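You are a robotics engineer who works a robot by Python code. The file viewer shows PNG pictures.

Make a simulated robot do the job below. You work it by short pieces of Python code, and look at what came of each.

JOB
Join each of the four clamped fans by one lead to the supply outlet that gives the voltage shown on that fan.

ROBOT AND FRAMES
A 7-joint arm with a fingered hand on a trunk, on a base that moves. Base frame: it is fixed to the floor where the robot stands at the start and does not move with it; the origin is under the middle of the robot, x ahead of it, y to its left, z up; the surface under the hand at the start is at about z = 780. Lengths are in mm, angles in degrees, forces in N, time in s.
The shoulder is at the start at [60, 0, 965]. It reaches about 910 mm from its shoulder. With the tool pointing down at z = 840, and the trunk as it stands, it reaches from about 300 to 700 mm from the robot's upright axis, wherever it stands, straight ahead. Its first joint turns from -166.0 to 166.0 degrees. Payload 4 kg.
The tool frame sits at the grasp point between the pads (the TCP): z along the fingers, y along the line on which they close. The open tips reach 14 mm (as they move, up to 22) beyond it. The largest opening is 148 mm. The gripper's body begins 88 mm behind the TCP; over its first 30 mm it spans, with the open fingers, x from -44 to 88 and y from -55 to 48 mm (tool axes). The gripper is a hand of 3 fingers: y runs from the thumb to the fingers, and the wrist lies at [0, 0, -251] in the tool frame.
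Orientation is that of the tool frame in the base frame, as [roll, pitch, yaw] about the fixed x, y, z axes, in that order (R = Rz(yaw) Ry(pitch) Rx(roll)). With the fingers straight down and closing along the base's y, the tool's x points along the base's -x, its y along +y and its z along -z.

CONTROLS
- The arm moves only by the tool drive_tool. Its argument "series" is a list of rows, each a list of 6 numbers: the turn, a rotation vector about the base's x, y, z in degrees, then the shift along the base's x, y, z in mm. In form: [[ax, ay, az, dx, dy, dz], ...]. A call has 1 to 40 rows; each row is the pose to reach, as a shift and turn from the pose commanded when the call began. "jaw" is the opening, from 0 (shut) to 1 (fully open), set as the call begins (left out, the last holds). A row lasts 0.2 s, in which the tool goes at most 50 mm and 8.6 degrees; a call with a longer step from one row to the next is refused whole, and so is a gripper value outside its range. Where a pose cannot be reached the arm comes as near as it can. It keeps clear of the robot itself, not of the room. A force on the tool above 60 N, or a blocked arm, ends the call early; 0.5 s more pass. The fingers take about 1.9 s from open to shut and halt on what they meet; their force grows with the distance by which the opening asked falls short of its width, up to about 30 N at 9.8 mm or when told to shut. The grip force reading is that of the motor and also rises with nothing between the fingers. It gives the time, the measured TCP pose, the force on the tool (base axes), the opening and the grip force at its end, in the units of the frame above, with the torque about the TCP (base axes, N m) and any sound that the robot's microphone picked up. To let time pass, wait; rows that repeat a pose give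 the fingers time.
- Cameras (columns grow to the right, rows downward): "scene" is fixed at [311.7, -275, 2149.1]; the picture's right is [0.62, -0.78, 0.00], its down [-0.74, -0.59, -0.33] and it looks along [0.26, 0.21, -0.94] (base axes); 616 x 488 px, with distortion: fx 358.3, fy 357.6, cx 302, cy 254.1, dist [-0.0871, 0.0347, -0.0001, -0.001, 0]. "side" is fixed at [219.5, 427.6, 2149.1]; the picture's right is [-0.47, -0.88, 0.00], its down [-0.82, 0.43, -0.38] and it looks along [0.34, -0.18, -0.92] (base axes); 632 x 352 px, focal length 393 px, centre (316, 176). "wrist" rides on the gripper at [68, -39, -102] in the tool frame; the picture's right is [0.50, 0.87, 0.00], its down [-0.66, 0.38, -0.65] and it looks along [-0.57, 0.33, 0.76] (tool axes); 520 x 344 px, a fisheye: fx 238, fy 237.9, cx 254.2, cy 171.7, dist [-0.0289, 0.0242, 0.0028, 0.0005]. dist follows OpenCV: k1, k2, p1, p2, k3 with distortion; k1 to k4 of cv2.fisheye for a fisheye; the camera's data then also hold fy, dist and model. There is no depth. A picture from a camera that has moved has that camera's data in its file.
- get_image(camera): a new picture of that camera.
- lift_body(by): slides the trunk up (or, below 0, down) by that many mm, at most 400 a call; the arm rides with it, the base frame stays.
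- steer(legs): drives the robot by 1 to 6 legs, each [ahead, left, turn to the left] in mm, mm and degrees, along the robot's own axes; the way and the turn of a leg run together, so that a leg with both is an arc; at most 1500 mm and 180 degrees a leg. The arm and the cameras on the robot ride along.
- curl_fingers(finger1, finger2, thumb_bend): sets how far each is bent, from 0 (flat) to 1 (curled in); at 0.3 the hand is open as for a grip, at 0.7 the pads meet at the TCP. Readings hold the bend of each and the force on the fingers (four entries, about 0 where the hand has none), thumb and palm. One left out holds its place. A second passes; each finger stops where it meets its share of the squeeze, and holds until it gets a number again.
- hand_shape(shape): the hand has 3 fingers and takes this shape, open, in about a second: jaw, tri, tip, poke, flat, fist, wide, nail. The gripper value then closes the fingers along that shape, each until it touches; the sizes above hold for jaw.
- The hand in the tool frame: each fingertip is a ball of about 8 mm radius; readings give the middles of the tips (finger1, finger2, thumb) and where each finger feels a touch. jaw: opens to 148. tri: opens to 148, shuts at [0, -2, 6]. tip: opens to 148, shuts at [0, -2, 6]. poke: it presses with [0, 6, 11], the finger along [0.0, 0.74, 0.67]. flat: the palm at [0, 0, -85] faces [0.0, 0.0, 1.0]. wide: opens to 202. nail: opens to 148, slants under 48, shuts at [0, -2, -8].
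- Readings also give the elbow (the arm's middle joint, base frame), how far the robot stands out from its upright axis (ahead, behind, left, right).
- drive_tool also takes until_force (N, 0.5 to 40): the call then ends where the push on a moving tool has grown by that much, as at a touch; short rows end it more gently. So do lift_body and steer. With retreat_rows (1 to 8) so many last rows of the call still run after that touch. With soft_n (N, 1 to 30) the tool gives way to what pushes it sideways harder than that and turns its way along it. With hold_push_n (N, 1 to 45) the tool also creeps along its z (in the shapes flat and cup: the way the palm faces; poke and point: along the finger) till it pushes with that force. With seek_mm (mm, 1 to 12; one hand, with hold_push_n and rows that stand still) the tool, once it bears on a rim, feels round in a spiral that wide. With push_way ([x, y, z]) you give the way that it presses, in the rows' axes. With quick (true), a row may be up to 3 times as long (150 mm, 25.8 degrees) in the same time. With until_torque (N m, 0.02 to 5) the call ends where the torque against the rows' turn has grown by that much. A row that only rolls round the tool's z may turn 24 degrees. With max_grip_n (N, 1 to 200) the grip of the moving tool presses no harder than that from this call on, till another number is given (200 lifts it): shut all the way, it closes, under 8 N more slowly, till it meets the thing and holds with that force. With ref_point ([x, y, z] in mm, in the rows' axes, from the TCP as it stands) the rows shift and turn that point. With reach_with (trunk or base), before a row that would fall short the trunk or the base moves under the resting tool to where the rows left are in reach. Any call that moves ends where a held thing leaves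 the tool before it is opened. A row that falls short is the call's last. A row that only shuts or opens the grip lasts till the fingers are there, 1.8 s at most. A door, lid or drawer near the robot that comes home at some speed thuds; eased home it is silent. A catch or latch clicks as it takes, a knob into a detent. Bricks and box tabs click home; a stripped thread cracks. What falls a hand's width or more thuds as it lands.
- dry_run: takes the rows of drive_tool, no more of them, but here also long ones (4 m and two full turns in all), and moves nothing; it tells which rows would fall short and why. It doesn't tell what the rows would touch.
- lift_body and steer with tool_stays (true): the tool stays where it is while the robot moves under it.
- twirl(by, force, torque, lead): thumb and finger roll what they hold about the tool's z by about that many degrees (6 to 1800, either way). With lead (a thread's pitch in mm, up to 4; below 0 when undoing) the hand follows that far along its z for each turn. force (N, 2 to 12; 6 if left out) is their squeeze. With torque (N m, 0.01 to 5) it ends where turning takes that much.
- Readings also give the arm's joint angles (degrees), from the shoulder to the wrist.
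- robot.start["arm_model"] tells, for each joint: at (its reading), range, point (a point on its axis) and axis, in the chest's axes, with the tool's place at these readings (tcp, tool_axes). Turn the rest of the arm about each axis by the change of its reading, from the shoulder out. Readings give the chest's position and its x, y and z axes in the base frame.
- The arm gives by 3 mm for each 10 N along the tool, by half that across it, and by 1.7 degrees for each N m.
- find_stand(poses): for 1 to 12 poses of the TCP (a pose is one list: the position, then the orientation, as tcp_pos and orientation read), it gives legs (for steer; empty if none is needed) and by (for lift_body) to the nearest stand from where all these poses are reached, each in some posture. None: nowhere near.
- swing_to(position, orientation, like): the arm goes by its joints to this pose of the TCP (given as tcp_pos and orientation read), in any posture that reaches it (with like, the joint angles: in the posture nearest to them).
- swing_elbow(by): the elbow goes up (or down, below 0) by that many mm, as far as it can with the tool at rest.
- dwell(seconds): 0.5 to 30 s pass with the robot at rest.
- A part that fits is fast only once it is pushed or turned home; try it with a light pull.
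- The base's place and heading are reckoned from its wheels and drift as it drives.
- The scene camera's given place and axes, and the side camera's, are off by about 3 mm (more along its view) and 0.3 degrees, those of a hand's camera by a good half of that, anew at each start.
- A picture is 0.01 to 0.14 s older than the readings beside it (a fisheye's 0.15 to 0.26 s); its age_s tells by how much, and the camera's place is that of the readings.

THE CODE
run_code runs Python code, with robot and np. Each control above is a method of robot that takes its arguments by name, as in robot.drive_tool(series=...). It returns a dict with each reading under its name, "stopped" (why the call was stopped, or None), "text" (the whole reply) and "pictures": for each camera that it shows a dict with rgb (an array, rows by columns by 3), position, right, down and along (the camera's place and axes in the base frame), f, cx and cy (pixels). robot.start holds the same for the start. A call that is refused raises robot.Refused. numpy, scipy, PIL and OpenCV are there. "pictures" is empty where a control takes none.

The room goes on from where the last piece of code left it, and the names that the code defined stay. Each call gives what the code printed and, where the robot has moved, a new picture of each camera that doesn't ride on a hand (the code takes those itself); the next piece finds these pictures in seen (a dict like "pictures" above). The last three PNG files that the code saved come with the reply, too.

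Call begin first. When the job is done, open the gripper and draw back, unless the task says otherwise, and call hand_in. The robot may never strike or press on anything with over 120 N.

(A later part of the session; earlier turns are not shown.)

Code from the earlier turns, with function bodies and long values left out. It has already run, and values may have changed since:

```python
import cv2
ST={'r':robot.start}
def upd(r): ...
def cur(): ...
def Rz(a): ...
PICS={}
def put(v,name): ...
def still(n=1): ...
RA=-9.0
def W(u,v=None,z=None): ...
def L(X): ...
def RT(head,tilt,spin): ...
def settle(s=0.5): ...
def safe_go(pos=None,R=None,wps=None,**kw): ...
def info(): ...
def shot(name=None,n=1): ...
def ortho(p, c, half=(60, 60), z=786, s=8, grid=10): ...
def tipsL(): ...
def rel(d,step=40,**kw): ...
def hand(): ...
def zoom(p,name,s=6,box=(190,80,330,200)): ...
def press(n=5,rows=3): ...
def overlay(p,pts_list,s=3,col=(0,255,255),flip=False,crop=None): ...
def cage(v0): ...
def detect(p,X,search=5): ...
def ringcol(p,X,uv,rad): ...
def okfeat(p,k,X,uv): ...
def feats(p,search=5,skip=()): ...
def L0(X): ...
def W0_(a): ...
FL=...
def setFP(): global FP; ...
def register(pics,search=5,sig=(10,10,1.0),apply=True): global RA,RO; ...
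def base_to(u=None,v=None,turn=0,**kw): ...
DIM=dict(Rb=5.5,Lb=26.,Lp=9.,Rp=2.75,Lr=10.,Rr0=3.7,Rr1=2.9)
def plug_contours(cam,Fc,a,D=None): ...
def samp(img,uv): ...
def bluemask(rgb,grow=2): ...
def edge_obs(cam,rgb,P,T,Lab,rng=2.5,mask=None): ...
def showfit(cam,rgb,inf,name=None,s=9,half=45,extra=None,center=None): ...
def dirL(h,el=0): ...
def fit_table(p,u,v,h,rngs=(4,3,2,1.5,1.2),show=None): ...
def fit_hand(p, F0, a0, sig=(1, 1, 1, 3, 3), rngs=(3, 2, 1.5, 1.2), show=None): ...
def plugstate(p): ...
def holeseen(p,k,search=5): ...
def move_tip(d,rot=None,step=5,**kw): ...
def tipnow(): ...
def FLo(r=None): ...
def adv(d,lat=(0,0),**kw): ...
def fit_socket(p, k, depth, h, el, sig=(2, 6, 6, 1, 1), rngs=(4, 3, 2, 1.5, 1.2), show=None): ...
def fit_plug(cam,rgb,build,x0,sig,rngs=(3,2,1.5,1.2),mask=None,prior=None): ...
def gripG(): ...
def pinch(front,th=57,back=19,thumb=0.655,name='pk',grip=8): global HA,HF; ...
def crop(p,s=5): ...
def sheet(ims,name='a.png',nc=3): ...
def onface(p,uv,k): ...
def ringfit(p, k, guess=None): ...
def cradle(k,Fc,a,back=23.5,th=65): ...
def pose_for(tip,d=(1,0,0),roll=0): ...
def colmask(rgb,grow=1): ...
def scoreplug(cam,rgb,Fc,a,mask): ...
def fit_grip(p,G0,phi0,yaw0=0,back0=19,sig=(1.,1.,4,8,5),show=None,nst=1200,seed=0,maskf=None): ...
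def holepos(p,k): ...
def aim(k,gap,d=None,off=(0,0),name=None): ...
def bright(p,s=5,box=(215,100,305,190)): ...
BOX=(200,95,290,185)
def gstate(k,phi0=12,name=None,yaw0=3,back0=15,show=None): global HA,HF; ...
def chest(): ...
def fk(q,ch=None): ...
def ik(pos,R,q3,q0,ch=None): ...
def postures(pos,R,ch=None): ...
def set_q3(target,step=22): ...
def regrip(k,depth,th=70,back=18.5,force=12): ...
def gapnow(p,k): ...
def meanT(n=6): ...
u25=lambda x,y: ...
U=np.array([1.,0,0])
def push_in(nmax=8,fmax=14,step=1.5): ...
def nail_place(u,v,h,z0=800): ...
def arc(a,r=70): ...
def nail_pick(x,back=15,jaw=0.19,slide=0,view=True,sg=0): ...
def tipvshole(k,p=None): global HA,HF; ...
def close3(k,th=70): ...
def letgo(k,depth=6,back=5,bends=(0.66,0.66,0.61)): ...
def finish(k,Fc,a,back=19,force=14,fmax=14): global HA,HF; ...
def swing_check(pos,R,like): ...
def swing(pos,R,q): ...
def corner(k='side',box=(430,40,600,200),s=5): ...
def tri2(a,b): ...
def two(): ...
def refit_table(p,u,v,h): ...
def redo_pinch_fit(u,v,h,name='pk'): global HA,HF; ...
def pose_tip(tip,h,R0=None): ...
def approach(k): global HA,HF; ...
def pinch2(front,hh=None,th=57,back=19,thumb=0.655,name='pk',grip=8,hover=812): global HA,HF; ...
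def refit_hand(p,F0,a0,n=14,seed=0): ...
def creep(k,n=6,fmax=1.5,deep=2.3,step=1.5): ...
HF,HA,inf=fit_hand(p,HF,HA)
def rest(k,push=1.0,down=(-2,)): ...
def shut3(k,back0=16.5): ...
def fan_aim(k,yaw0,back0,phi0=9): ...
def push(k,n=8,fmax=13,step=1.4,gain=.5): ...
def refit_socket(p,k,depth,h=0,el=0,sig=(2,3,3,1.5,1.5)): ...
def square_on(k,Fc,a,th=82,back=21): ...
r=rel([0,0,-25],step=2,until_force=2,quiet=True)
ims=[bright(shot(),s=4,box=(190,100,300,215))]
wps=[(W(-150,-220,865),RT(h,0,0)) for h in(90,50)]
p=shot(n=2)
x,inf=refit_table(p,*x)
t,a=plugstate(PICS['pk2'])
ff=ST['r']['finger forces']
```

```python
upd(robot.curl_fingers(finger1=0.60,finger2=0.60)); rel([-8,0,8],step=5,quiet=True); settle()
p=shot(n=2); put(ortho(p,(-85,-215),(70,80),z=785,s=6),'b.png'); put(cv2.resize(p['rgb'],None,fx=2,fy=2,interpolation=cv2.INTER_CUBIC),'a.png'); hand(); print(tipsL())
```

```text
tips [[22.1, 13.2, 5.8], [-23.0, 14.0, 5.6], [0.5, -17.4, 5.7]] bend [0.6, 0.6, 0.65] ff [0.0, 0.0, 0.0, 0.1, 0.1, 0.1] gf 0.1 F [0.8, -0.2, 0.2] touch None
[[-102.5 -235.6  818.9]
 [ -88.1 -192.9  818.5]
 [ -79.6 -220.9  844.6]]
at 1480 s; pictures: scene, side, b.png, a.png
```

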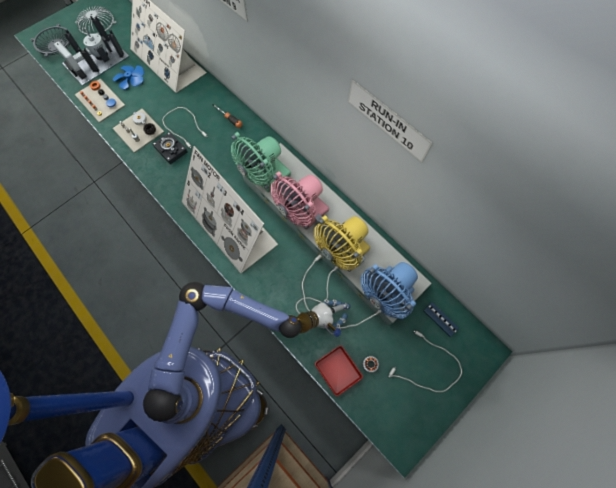

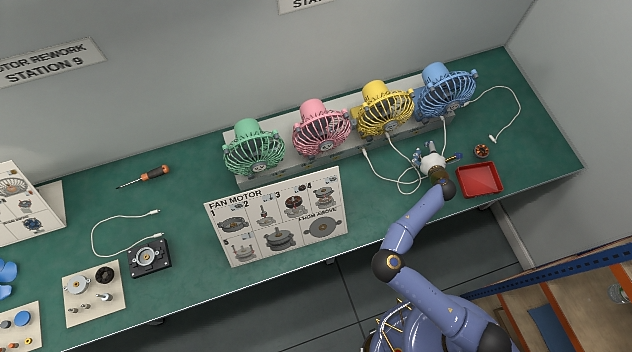

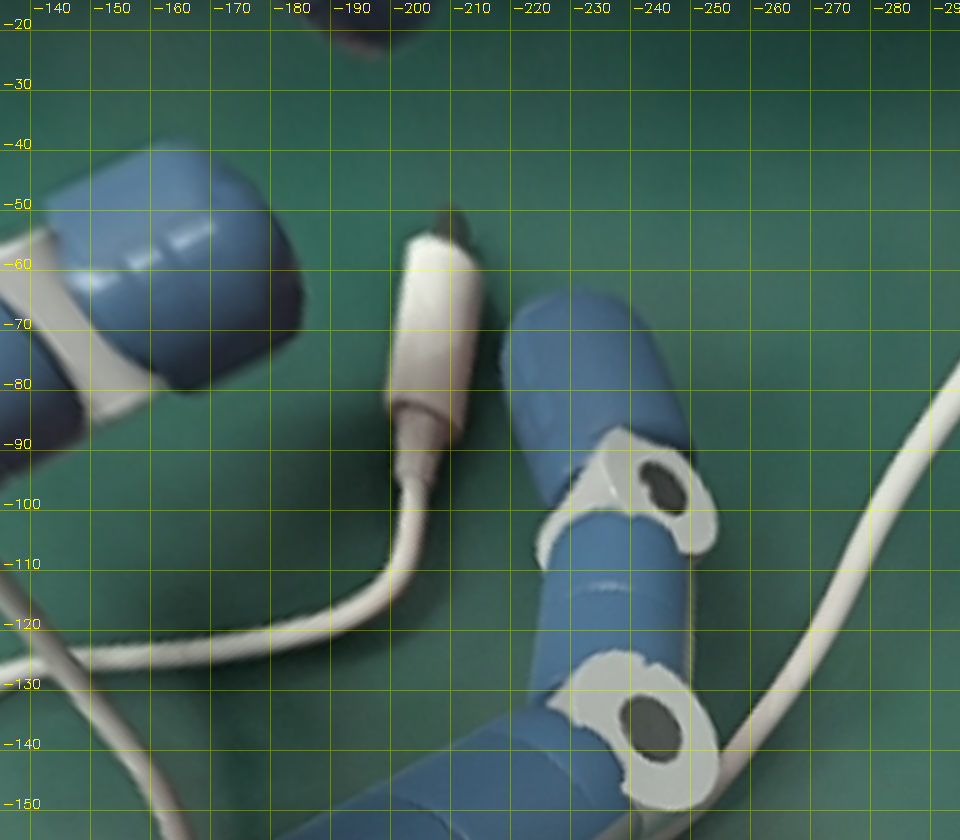

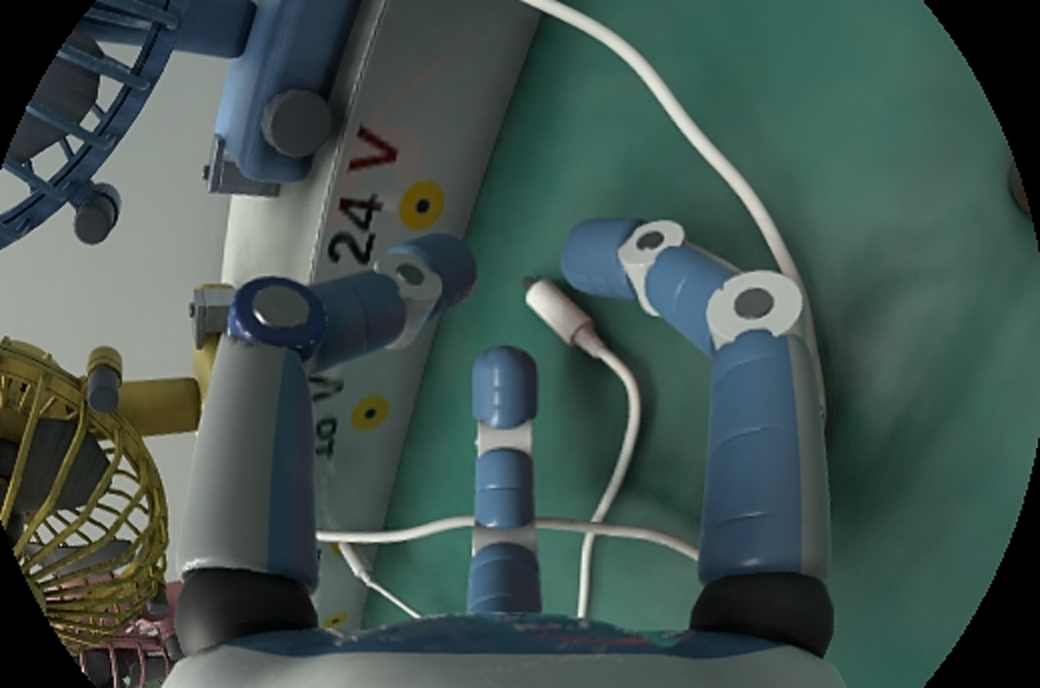

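```python
register([p]); p=shot(n=2); x,inf=refit_table(p,-61,-209,-6)
pinch2(tuple(x))
t,a=plugstate(PICS['pk2']); ff=ST['r']['finger forces']
if min(ff[:2])>0.5 and abs(a[2])<0.3:
    T2,R2=pose_tip((-14,-221.2,808.5),0)
    safe_go(T2,R2,step=10,astep=4,quiet=True); settle(); hand()
    im,t,f,h=tipvshole('o24'); put(im,'b.png')
```

```text
reg ['o18', 'o24'] [-1.72, -1.65, -0.34] res med/max 0.05 0.11
refit [ -59.5 -208.5   -8.1] 69 0.14
table fit: front [-60.4, -208.9, -8.3] 64 0.19
corr [-2.3  1.1  0. ]
tips [[20.1, 12.0, 5.7], [-19.1, 11.7, 6.0], [0.5, -17.4, 5.7]] bend [0.62, 0.62, 0.65] ff [2.7, 2.4, 0.0, 0.0, 0.1, 0.0] gf 2.5 F [2.7, -0.8, 5.3] touch [[23.5, 18.5, 11.2], [-21.5, 19.4, 11.1], None]
tips [[12.5, 7.3, 6.6], [-11.8, 5.5, 8.6], [0.1, -16.7, 6.6]] bend [0.67, 0.66, 0.65] ff [5.1, 4.4, 0.0, 0.1, 0.1, 0.1] gf 4.9 F [-1.8, 0.2, 4.5] touch [[9.6, 10.1, 9.1], [-8.4, 8.7, 8.5], None]
[ -82.7 -217.6  788.5  -76.7 -193.9  789.1]
refit [ -59.2 -211.4  -12. ] 47 0.15
tips [[13.0, 9.9, 8.9], [-11.2, 9.3, 9.1], [0.1, -16.7, 6.6]] bend [0.65, 0.65, 0.65] ff [2.4, 2.4, 0.0, 0.1, 0.1, 0.0] gf 2.4 F [0.1, -0.2, -0.5] touch [[6.4, 11.1, 10.2], [-5.2, 10.8, 10.2], None]
hand fit [0.4, 2.4, 0.1, 5.6, 1.7] 37 0.26 F [ 2.1  1.1 27.6] a [0.041, -0.461, 0.886]
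(array([ -55.3, -211.8,  801.7]), array([ 1. , -0.2, -0.1]))
tips [[13.0, 9.9, 8.9], [-11.2, 9.3, 9.1], [0.1, -16.7, 6.6]] bend [0.65, 0.65, 0.65] ff [2.4, 2.4, 0.0, 0.0, 0.0, 0.0] gf 2.2 F [0.1, -1.1, -0.4] touch [[5.9, 11.7, 10.6], [-5.2, 10.8, 8.9], None]
hand fit [0.8, 0.5, 0.4, -0.6, 2.6] 45 0.2 F [ 2.2  1.4 28. ] a [-0.004, -0.472, 0.882]
   tip [ -14.8 -220.6  808.5] dir [99.6  4.4 -8.4] tip on face [  -0.  -209.6  792.1] hole [   0.  -220.4  808.6] F [ 0.3 -0.  -0.1]
at 1497 s; pictures: scene, side, a.png, b.png
```

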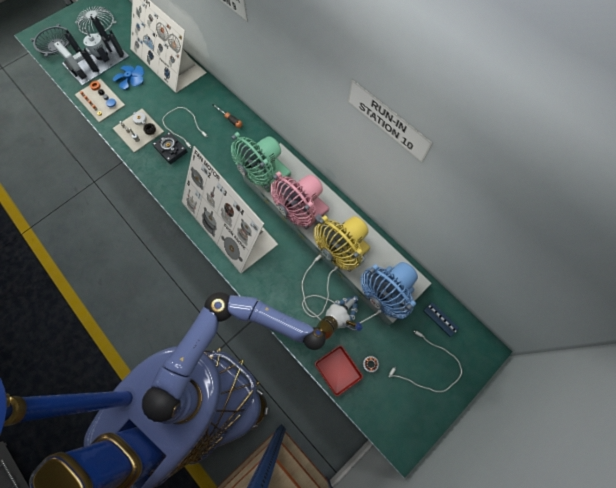

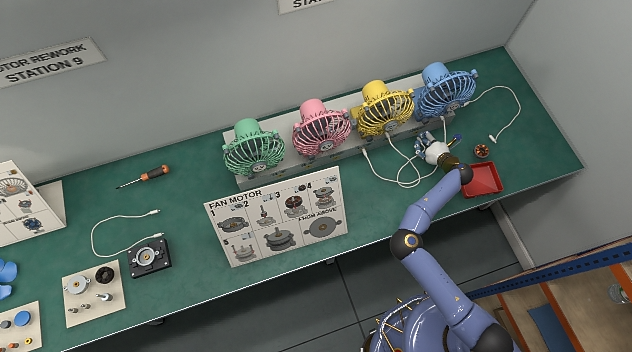

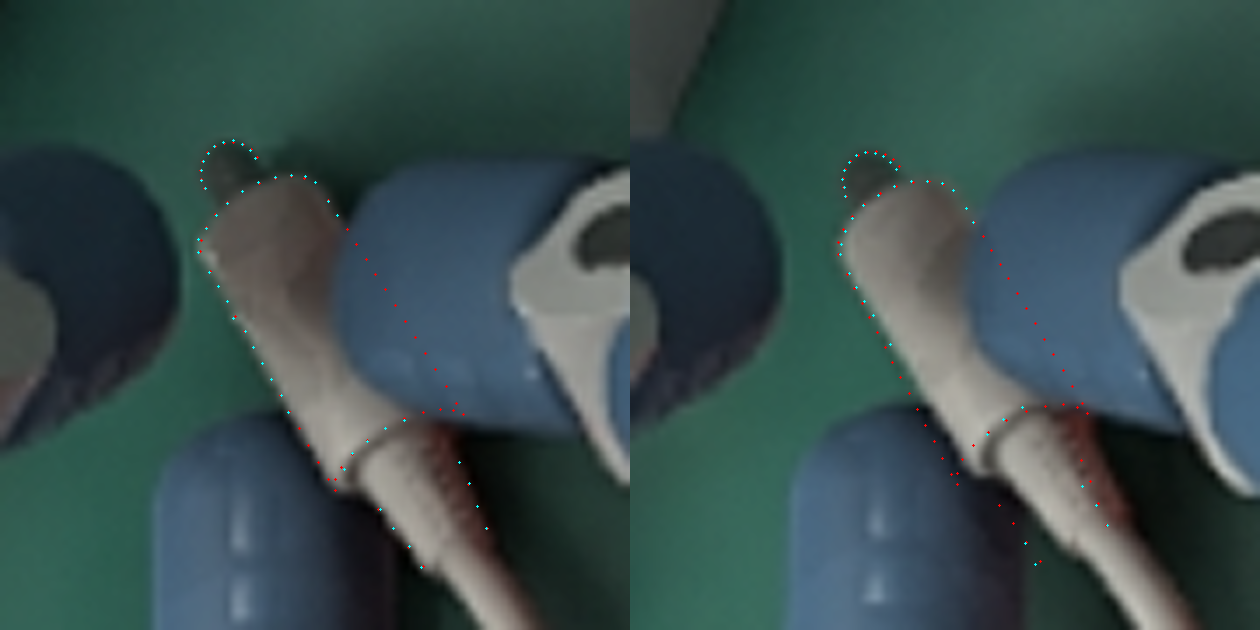

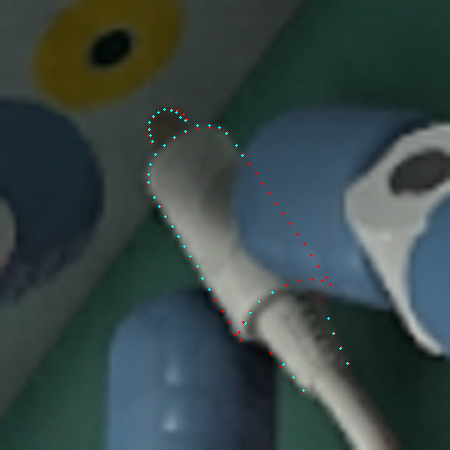

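```python
k='o24'
aim(k,7,U); p=shot(n=2); HF,HA,inf=fit_hand(p,HF,HA)
aim(k,3.5)
creep(k,n=7,fmax=1.5,deep=2.3); hand()
```

```text
tip [ -14.8 -220.6  808.5] dir [99.6  4.4 -8.4] hole [   0.  -220.4  808.6] move [7.8 0.2 0.1] rot [ 0.  -4.8 -2.5]
hand fit [-0.0, 0.1, 0.1, 0.0, 0.3] 45 0.19 F [ 2.2  1.5 28.1] a [-0.009, -0.471, 0.882]
tip [  -7.  -220.3  807.8] dir [100.    0.3  -0.4] hole [   0.  -220.   808.4] move [3.5 0.3 0.6] rot [0. 0. 0.]
hand fit [-0.1, 0.3, 0.1, 0.1, 0.2] 42 0.15 F [ 1.9  1.8 28.1] a [-0.013, -0.47, 0.883]
   tip [  -2.9 -220.3  808.4] dir [100.    0.6  -0.6] tip on face [   0.  -218.5  805.8] hole [   0.  -221.2  808.4] F [-0.6  0.2 -0.2]
tip [  -2.  -219.9  807.4] F [-2.4  0.2 -0.2] tips [ 12.1  10.1   9.6 -10.7   9.4   9.5   0.1 -16.7   6.6] ff [2.8 3.  0. ]  
hand fit [-0.4, 0.5, -0.0, -1.0, 1.9] 43 0.16 F [ 1.   2.1 27.9] a [-0.046, -0.485, 0.873]
   tip [  -2.8 -219.4  807.9] dir [99.9  4.1  1.1] tip on face [  -0.  -217.6  805.3] hole [   0.  -220.1  807.9] F [-2.4  0.2 -0.2]
tips [[12.1, 10.1, 9.6], [-10.7, 9.4, 9.5], [0.1, -16.7, 6.6]] bend [0.65, 0.65, 0.65] ff [2.8, 3.0, 0.1, 0.0, 0.0, 0.0] gf 2.6 F [-2.2, 0.8, 0.0] touch [[5.8, 10.7, 9.3], [-4.7, 11.5, 9.9], None]
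at 1500 s; pictures: scene, side, a.png
```

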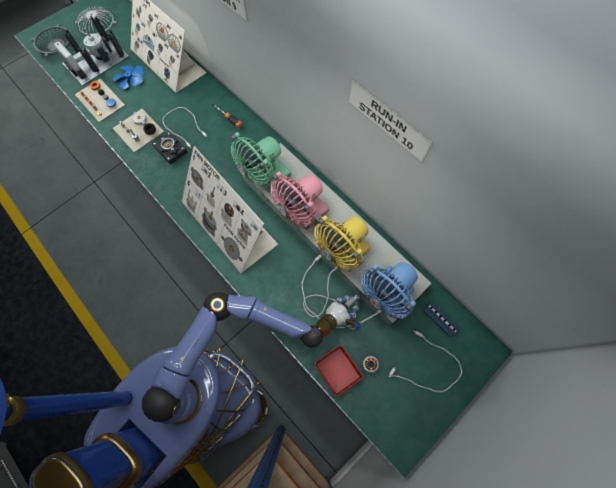

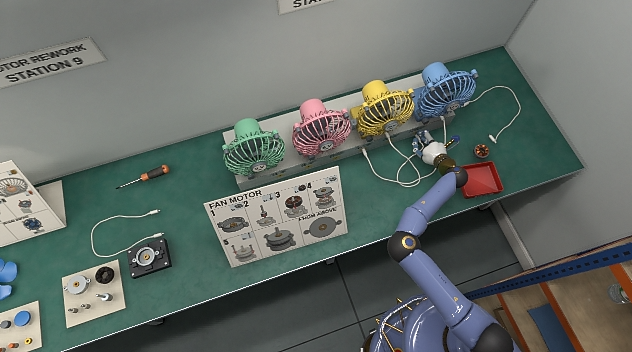

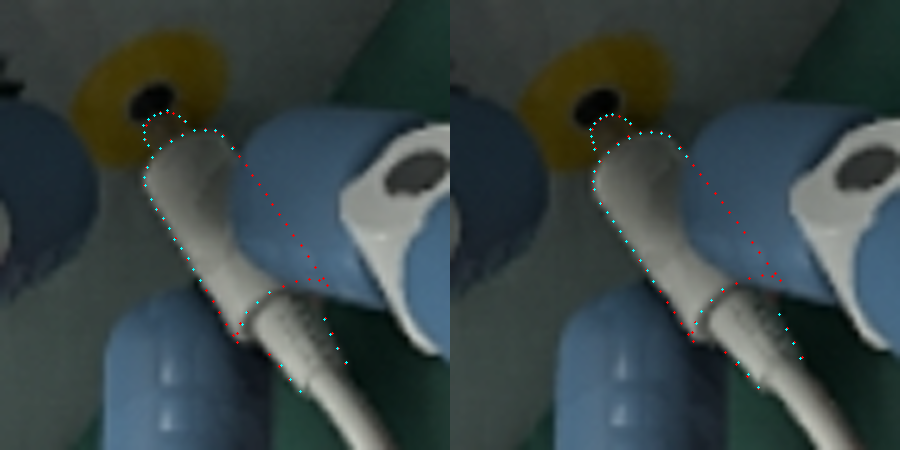

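```python
pp,R=cur(); dd=np.array([0.3,-217.9,805.6])-tipnow(); HF=HF+R.T@Rz(RA)@dd; print(dd)
adv(-2.5,(0,0)); adv(0,(-2.2,2.4))
creep(k,n=6,fmax=1.5,deep=2.3,step=1.2); hand()
```

```text
[ 2.6  0.8 -1.8]
tip [  -3.2 -219.1  804.5] F [-0.1 -0.2 -0.1] tips [ 12.8  10.4   9.  -10.7   9.4   9.5   0.1 -16.7   6.6] ff [2.6 2.4 0. ]  
tip [  -1.7 -220.4  808.6] F [-0.1 -0.1  0.1] tips [ 12.8  10.4   9.  -10.7   9.4   9.5   0.1 -16.7   6.6] ff [2.6 2.4 0. ]  
hand fit [-0.1, 0.1, -0.4, -0.3, -2.0] 44 0.17 F [ 0.7  2.5 30.6] a [-0.011, -0.491, 0.871]
   tip [  -1.7 -221.3  808.9] dir [100.    0.4   2.4] tip on face [   0.  -220.2  807.3] hole [   0.  -220.   808.3] F [-0.1 -0.1  0.1]
tip [  -0.7 -220.4  808. ] F [-0.6 -0.2 -0.1] tips [ 11.7  10.1   9.3 -10.7   9.4   9.5   0.1 -16.7   6.6] ff [2.4 2.4 0. ]  
hand fit [0.2, -0.1, -0.4, -1.6, -0.4] 42 0.2 F [ 1.   2.  29.9] a [-0.004, -0.515, 0.857]
   tip [  -1.3 -221.1  808.8] dir [99.9 -0.3  5.2] tip on face [   0.  -220.3  807.6] hole [   0.  -220.2  807.3] F [-0.6 -0.2 -0.1]
tip [  -0.2 -219.4  809.6] F [-0.9  0.   0.1] tips [ 11.7  10.1   9.3 -10.7   9.4   9.5   0.1 -16.7   6.6] ff [2.7 2.4 0. ]  
hand fit [0.1, -0.1, 0.1, -2.4, -2.3] 43 0.28 F [ 1.8  1.3 29.7] a [0.036, -0.55, 0.835]
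   tip [  -0.2 -221.4  810.8] dir [99.5 -4.3  9.4] tip on face [   0.  -221.3  810.7] hole [   0.  -220.4  808.9] F [-0.9  0.   0.1]
tip [  -0.4 -220.6  810.2] F [-1.9 -0.2 -0. ] tips [ 11.7  10.1   9.3 -10.7   9.4   9.5   0.1 -16.7   6.6] ff [2.8 2.4 0. ]  
hand fit [-0.1, 0.3, -0.1, -0.3, -0.3] 45 0.26 F [ 1.7  1.6 29.6] a [0.04, -0.555, 0.831]
   tip [  -0.8 -221.3  810.2] dir [99.4 -4.7  9.7] tip on face [  -0.  -220.9  809.5] hole [   0.  -219.7  807.5] F [-1.9 -0.2 -0. ]
tips [[11.7, 10.1, 9.3], [-10.7, 9.4, 9.5], [0.1, -16.7, 6.6]] bend [0.65, 0.65, 0.65] ff [2.8, 2.4, 0.0, 0.1, 0.0, 0.1] gf 2.6 F [-1.6, 0.9, 0.8] touch [[5.8, 10.8, 9.7], [-4.6, 12.2, 10.2], None]
at 1505 s; pictures: scene, side, a.png
```

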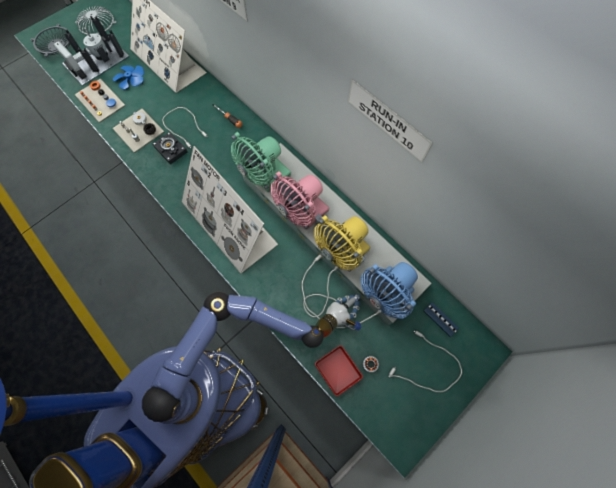

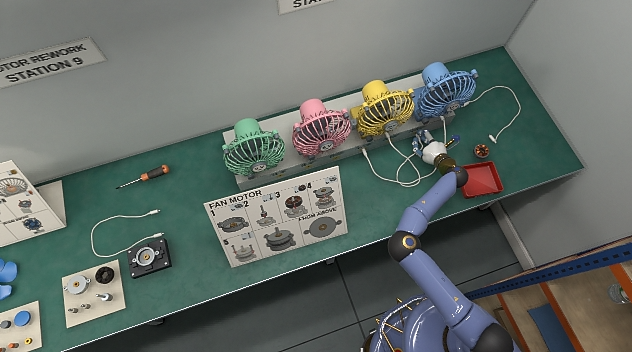

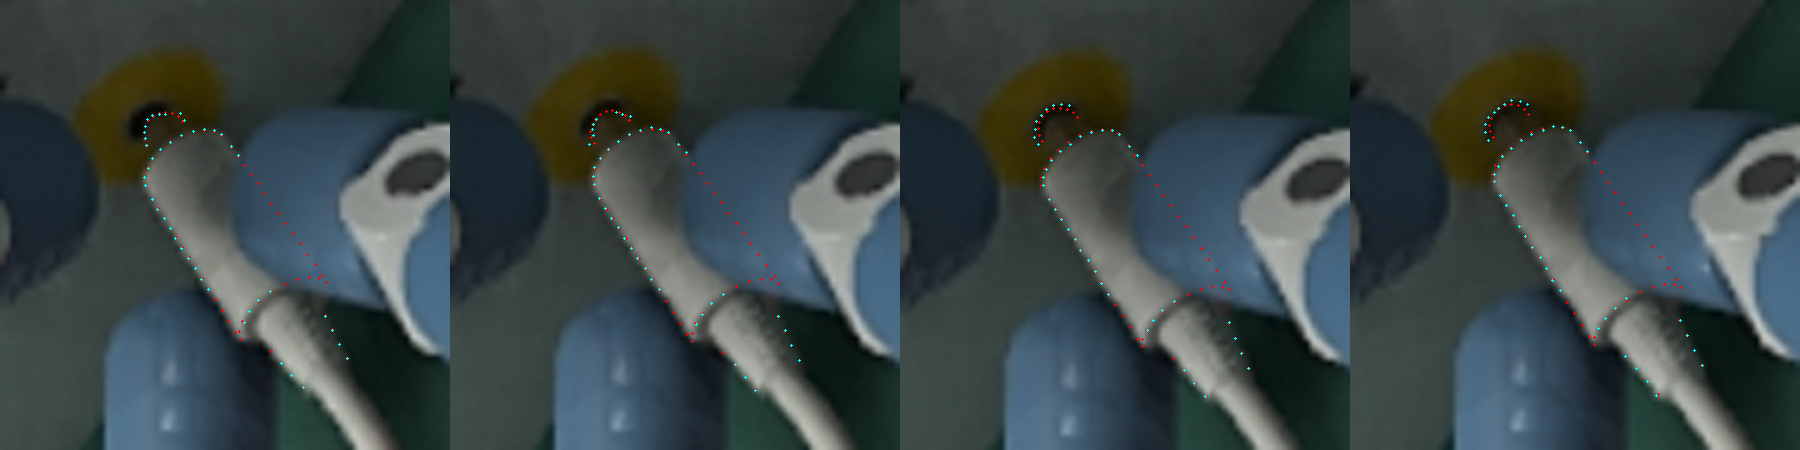

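```python
adv(0.6,(0,1.5)); p=shot(n=2); i1=bright(p,s=6,box=BOX)
Fc,a,x=fit_socket(p,k,2,0,0,sig=(2,4,4,1,1),rngs=(3,2,1.5,1.2),show='b.png')
adv(0.8,(0,0)); p=shot(n=2); put(np.hstack([i1,bright(p,s=6,box=BOX)]),'a.png'); hand()
Fc,a,x=fit_socket(p,k,2,0,0,sig=(2,4,4,1,1),rngs=(3,2,1.5,1.2),show='b.png')
```

```text
tip [   0.2 -221.8  810.7] F [-2.5  0.2  0.2] tips [ 11.7  10.1   9.3 -10.7   9.4   9.5   0.1 -16.7   6.6] ff [2.9 2.5 0. ]  
socket fit depth,head,elev,dv,dz [1.7, -2.6, 3.7, -0.1, 0.5] 44 0.21
tip [   1.4 -221.5  811.4] F [-3.   0.1  0.2] tips [ 11.7  10.1   9.3 -10.7   9.4   9.5   0.1 -16.7   6.6] ff [2.9 2.8 0. ]  
tips [[11.7, 10.1, 9.3], [-10.7, 9.4, 9.5], [0.1, -16.7, 6.6]] bend [0.65, 0.65, 0.65] ff [2.9, 2.8, 0.0, 0.0, 0.0, 0.0] gf 2.7 F [-3.4, 0.1, -0.2] touch [[6.3, 11.5, 10.4], [-5.0, 12.2, 9.1], None]
socket fit depth,head,elev,dv,dz [2.0, -0.5, 3.4, 0.5, 0.9] 45 0.2
at 1506 s; pictures: scene, side, a.png, b.png
```

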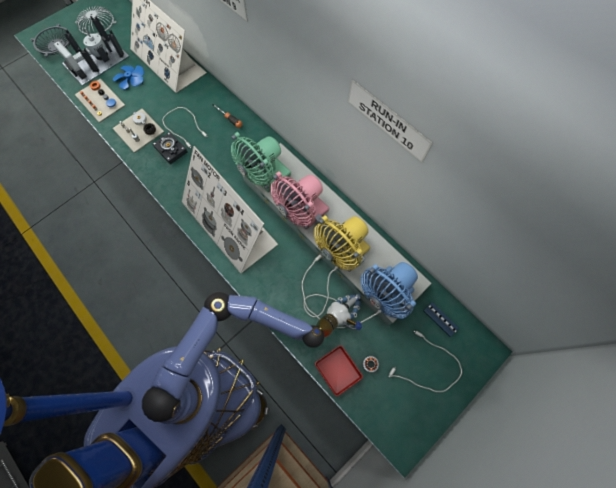

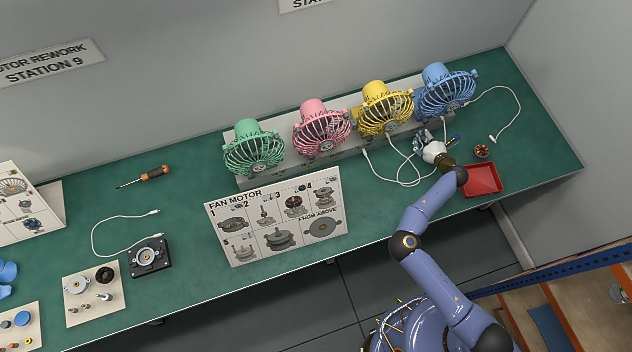

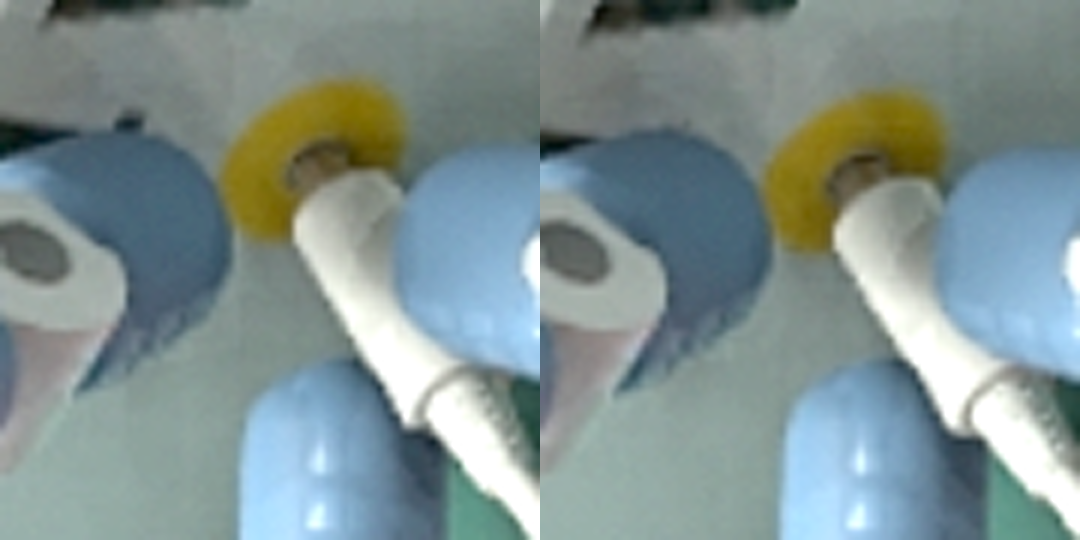

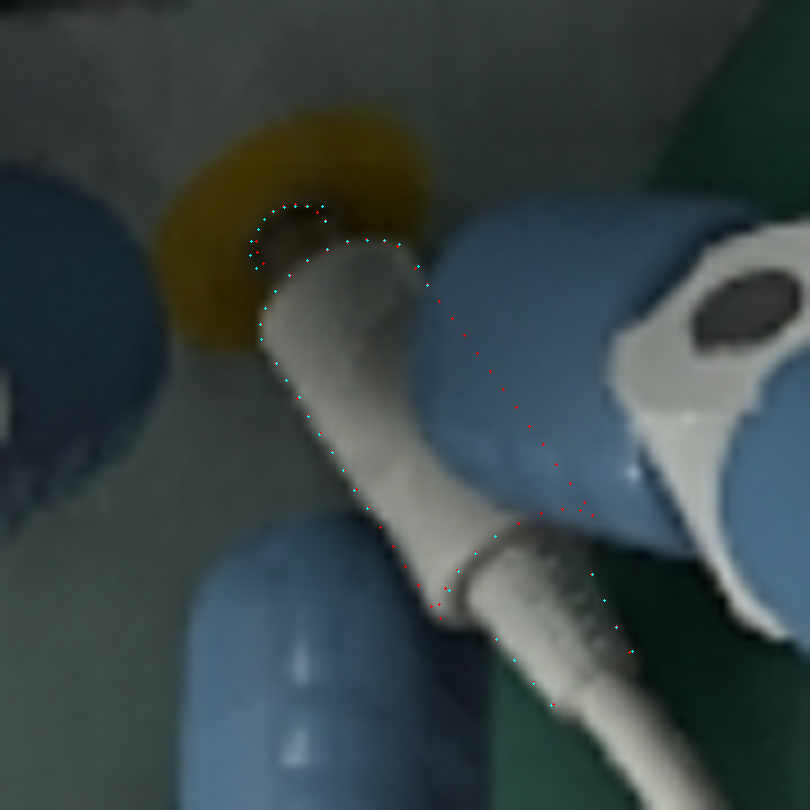

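```python
Fc,a,x=rest(k,push=0.4,down=(-2,))
print(Fc,a)
```

```text
tip [   2.1 -223.   811.8] F [-2.7  0.   0. ] tips [ 11.7  10.1   9.3 -10.7   9.4   9.5   0.1 -16.7   6.6] ff [2.6 2.6 0. ]  
tip [   1.5 -222.3  811.1] F [-2.2 -0.2  0.1] tips [ 11.7  10.1   9.3 -10.7   9.4   9.5   0.1 -16.7   6.6] ff [2.6 2.5 0.1]  
tips [[19.3, 11.6, 6.3], [-20.0, 12.4, 6.2], [0.3, -18.1, 6.0]] bend [0.62, 0.62, 0.65] ff [0.0, 0.0, 0.1, 0.0, 0.0, 0.0] gf 0.1 F [-0.4, -0.2, 0.8] touch None
rest depth,head,elev,dv,dz [ 2.5 -3.6 15.2  0.1  0.1] 59 0.21
[  -6.6 -220.5  806.2] [ 1.  -0.1  0.3]
at 1512 s; pictures: scene, side, a.png
```

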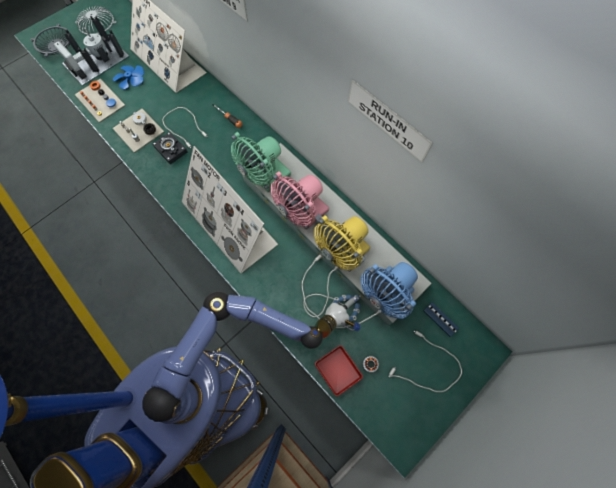

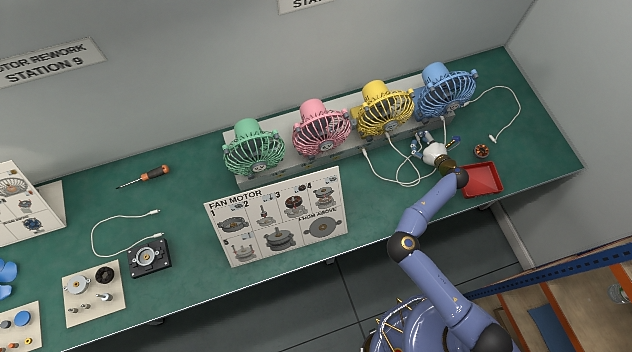

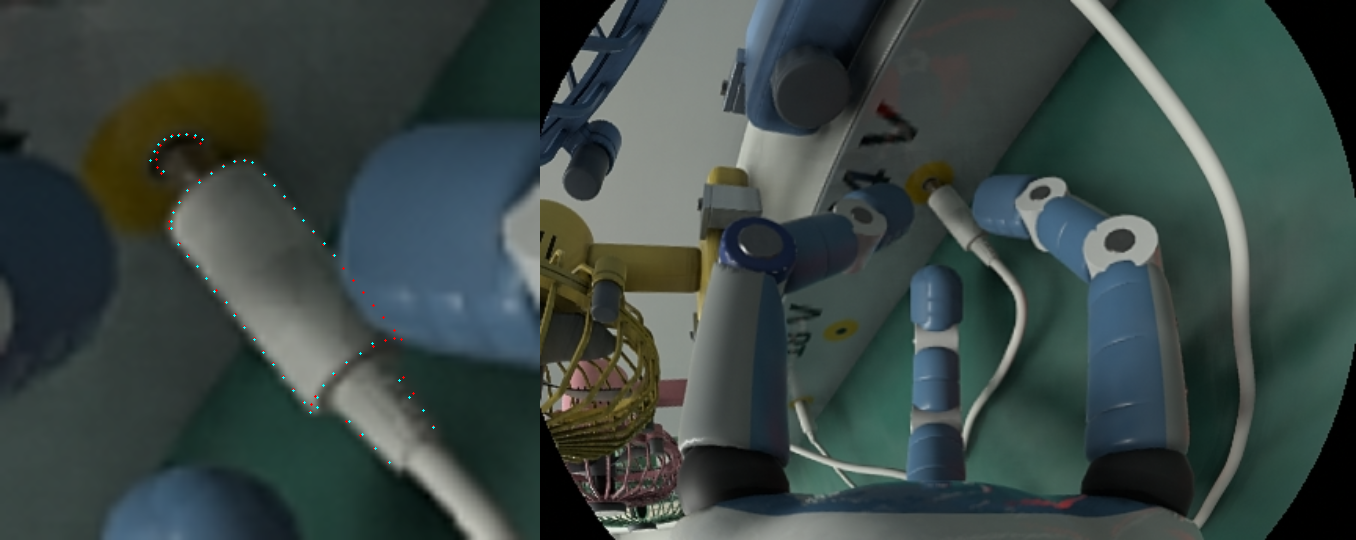

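```python
ims=cradle(k,Fc,a,back=24); put(np.hstack(ims),'a.png'); hand()
p=PICS['cr']; Fc2,a2,x2=fit_socket(p,k,2.5,0,1,sig=(1.5,4,4,.7,.7),rngs=(3,2,1.5,1.2),show='b.png'); print(Fc2-24*a2, tipsL())
```

```text
[ -30.1 -239.7  792.1  -30.3 -200.4  791.4] False
[ -28.5 -236.   791.7  -28.2 -205.7  791.1]
tips [[9.9, 5.8, 6.4], [-11.1, 6.3, 6.0], [-0.2, -26.1, 6.3]] bend [0.68, 0.68, 0.6] ff [0.2, 0.2, 0.0, 0.1, 0.0, 0.0] gf 0.1 F [-0.2, -0.5, 1.1] touch None
[ -26.6 -230.8  794.6  -27.  -209.8  794.3]
move [-3.7 -0.9  5.8]
[ -31.2 -230.2  800.3  -31.3 -210.9  799.9]
socket fit depth,head,elev,dv,dz [2.4, 0.6, 0.0, 1.1, 0.8] 45 0.34
tips [[9.9, 5.8, 6.4], [-9.4, 6.2, 6.4], [-0.2, -26.1, 6.3]] bend [0.68, 0.68, 0.6] ff [0.0, 0.1, 0.0, 0.0, 0.1, 0.0] gf 0.2 F [-0.7, 0.1, -0.2] touch None
socket fit depth,head,elev,dv,dz [2.4, 0.6, 0.0, 1.1, 0.8] 45 0.34
[ -31.1 -220.5  809.3] [[ -31.2 -230.2  800.3]
 [ -31.3 -210.9  799.9]
 [ -18.  -220.1  829.3]]
at 1522 s; pictures: scene, side, a.png, b.png
```

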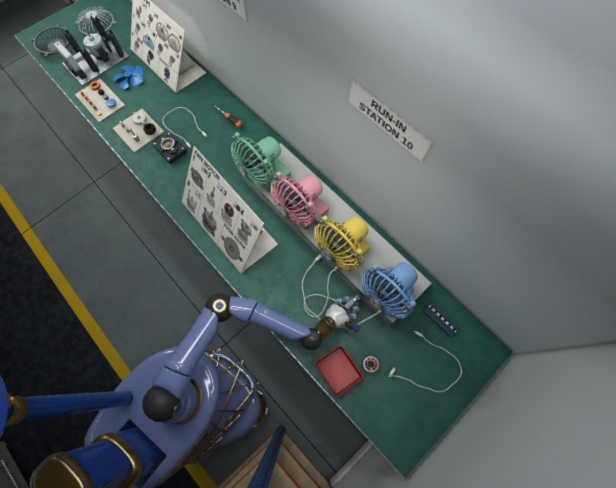

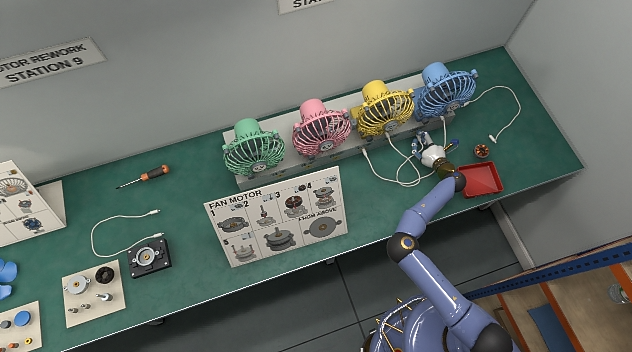

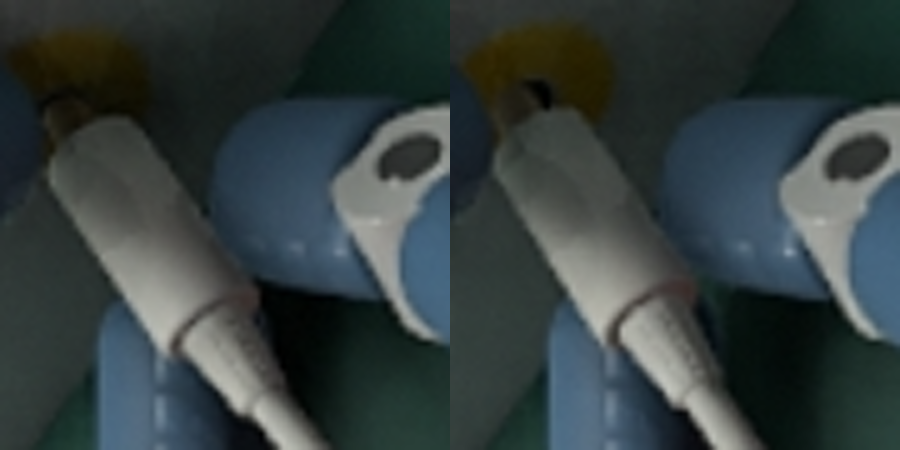

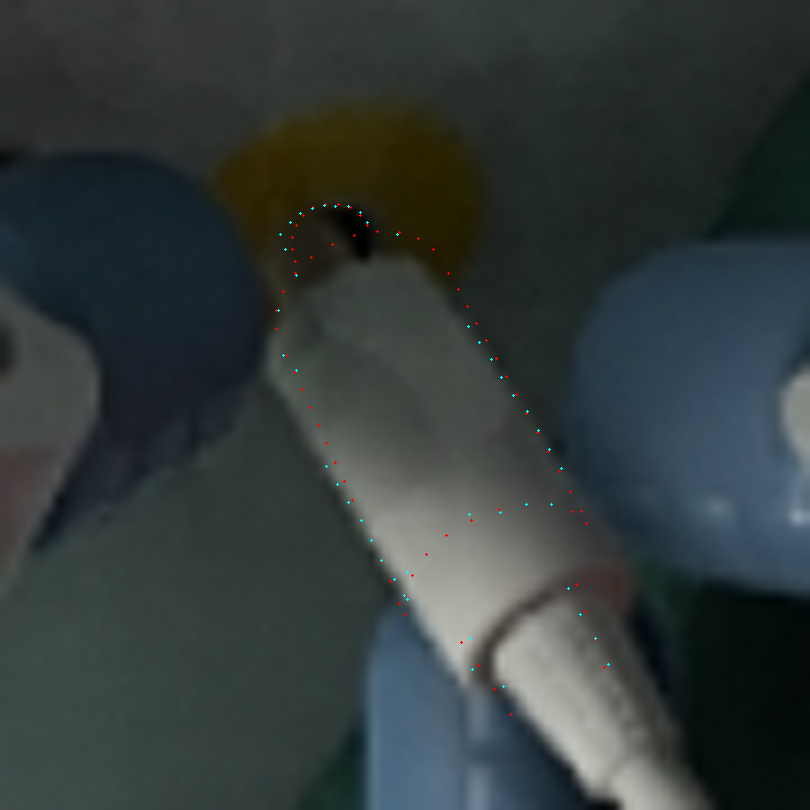

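```python
p=shot(n=3)
best=None
def build(x):
    a=dirL(x[1],x[2]); tip=np.array(FL[k])+[x[0],x[3],x[4]]; return W(tip-DIM['Lp']*a),Rz(RA)@a
for d0 in(-4,-2,0):
    for e0 in(0,6,12):
        for dz in(0,2):
            x,inf=fit_plug(p,p['rgb'],build,[d0,0,e0,0,dz],np.array((2,4,5,1,2.)),(3,2,1.5,1.2)); s=inf['n']-40*inf['rms']
            if best is None or s>best[0]: best=(s,x,inf)
s,x,inf=best; print(np.round(x,1),inf['n'],inf['rms']); showfit(p,p['rgb'],inf,'b.png'); F_,a_=build(x); F_=L(F_); a_=a_@Rz(RA); m=tipsL()[:2].mean(0); print(F_,a_,m,'back',(F_-m)@a_, 'off',m-(F_-((F_-m)@a_)*a_))
```

```text
[-2.3 -2.1 11.5 -0.3  5.6] 51 0.17973287439145064
[ -11.6 -221.2  812.2] [ 1.  -0.   0.2] [ -31.2 -220.5  800.1] back 21.6873249136188 off [ 1.6 -0.1 -7.8]
at 1522 s; pictures: b.png
```

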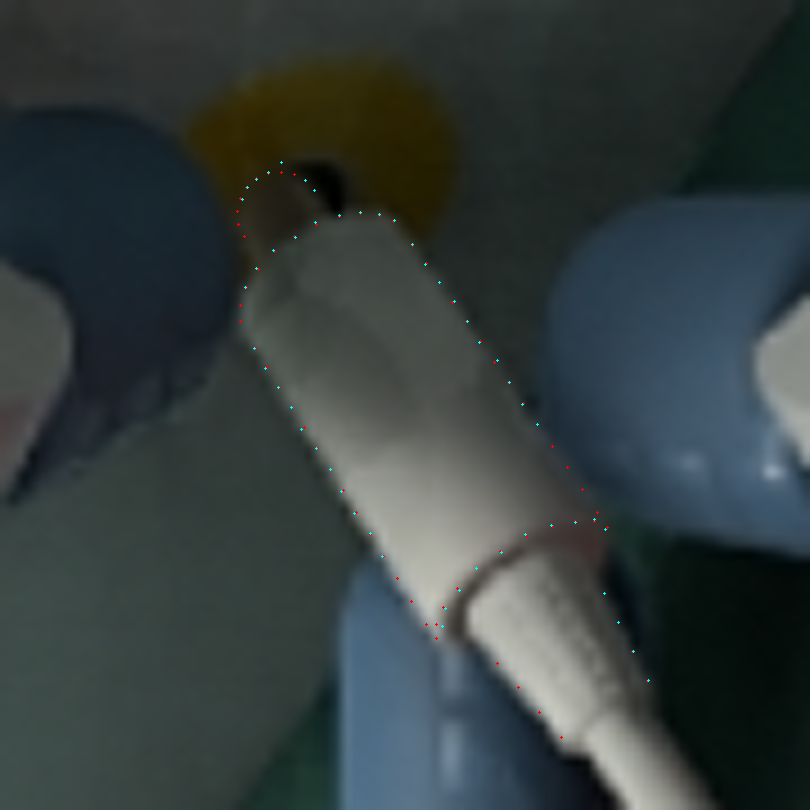

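```python
shut3(k,back0=14)
```

```text
tips [[5.3, 3.2, 5.1], [-6.0, 3.0, 4.7], [0.1, -21.2, 6.1]] bend [0.71, 0.7, 0.63] ff [5.4, 5.4, 0.1, 0.0, 4.4, 0.1] gf 5.9 F [0.4, -0.1, 0.1] touch [[0.8, -0.1, 4.0], [-3.8, 0.0, 4.8], [-0.4, -15.3, 8.1]]
[0.  0.  0.3]
tips [[4.2, 2.2, 5.1], [-6.0, 3.0, 4.7], [0.4, -20.1, 5.3]] bend [0.71, 0.71, 0.63] ff [10.9, 10.7, 0.0, 0.0, 9.4, 0.0] gf 11.8 F [-0.3, 0.1, -0.4] touch [[1.6, -0.8, 3.9], [-2.5, -0.4, 4.8], [-0.1, -15.2, 6.9]]
[ 0.2  0.2 -0. ]
grip fit dx,dup,back,phi,yaw [-1.6, 0.2, 11.3, 9.4, 2.7] 29 0.28 score 132
   tip [  -6.  -219.8  808.1] head -3.1 elev -15.2 F [ 0.2  0.2 -0. ]
at 1526 s; pictures: scene, side, b.png, a.png
```

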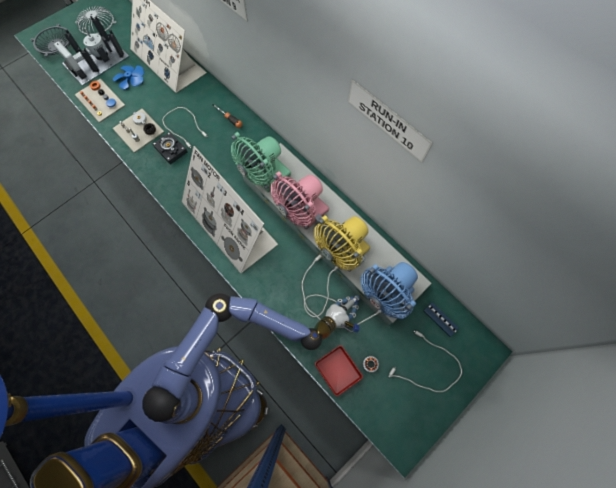

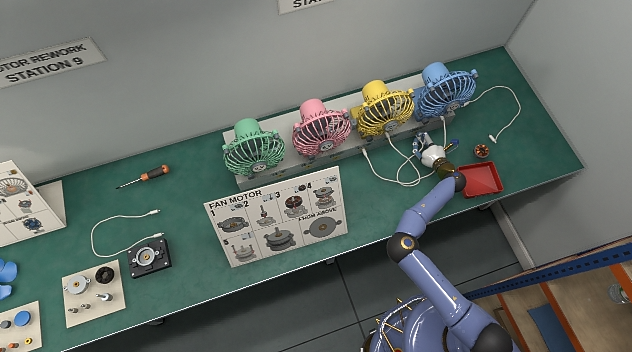

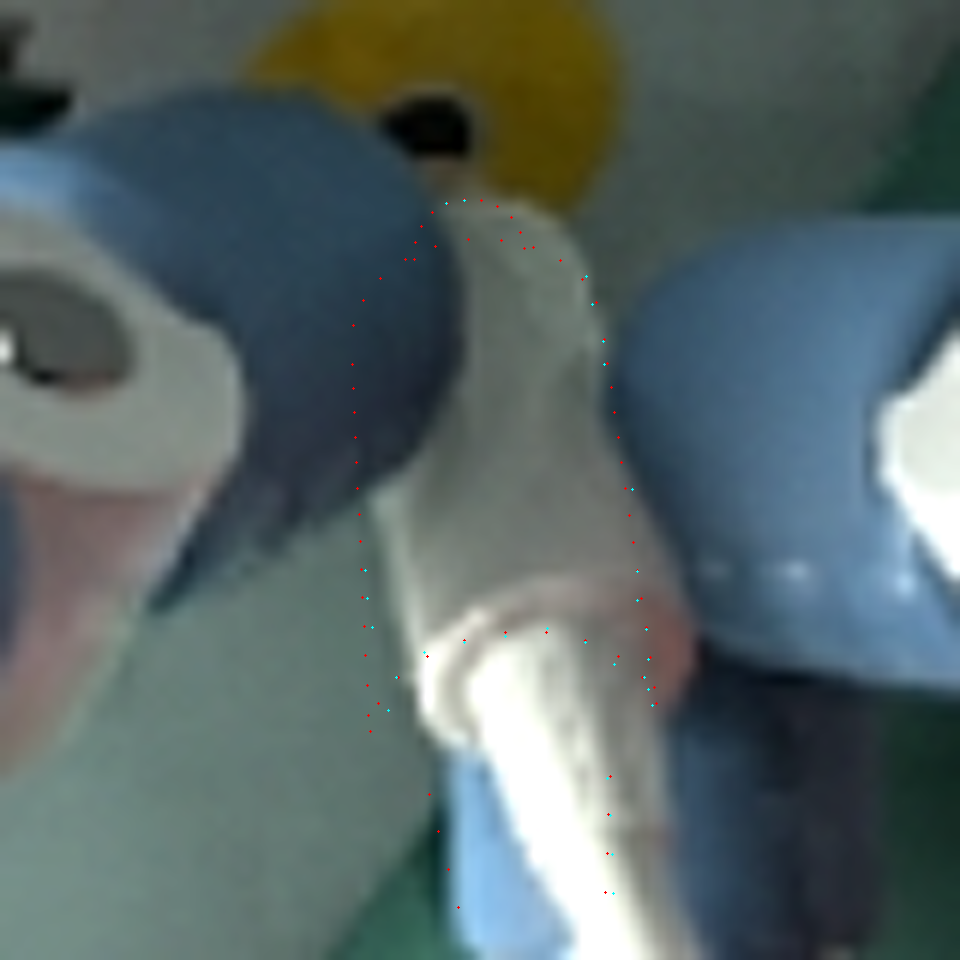

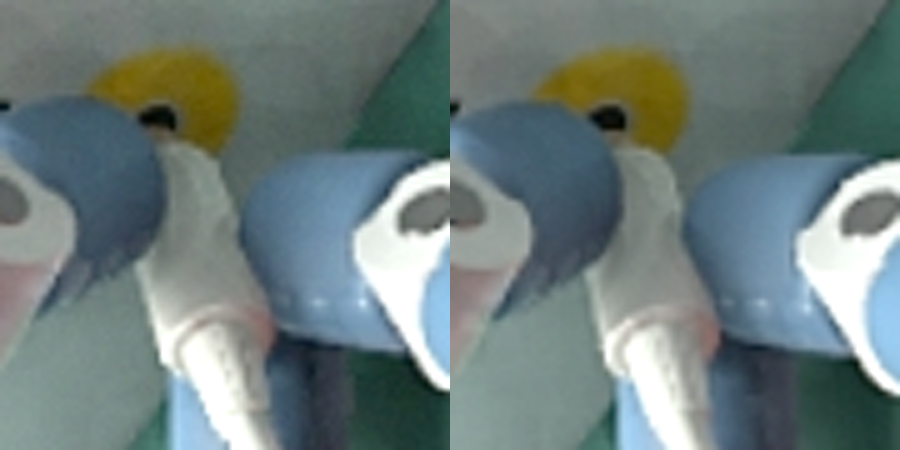

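```python
adv(-8,(0,2)); settle()
p,inf=gstate(k,18,yaw0=0,back0=14,show='b.png'); hand()
```

```text
tip [ -12.1 -218.4  809.7] F [-0.4 -0.1 -0.2] tips [  4.2   2.2   5.1  -6.    3.    4.7   0.4 -20.1   5.3] ff [10.8 10.7  9.4]  
grip fit dx,dup,back,phi,yaw [-1.1, 0.6, 12.9, 13.0, 5.7] 30 0.31 score 118
   tip [ -10.3 -220.6  811.2] head -6.1 elev -11.6 F [-0.1 -0.3 -0.4]
tips [[4.2, 2.2, 5.1], [-6.0, 3.0, 4.7], [0.4, -20.1, 5.3]] bend [0.71, 0.71, 0.63] ff [10.8, 10.6, 0.0, 0.0, 9.3, 0.0] gf 11.7 F [-0.6, -0.6, -0.5] touch [[2.0, -0.5, 3.5], [-2.2, 0.1, 4.6], [0.2, -15.4, 6.9]]
at 1532 s; pictures: scene, side, b.png
```

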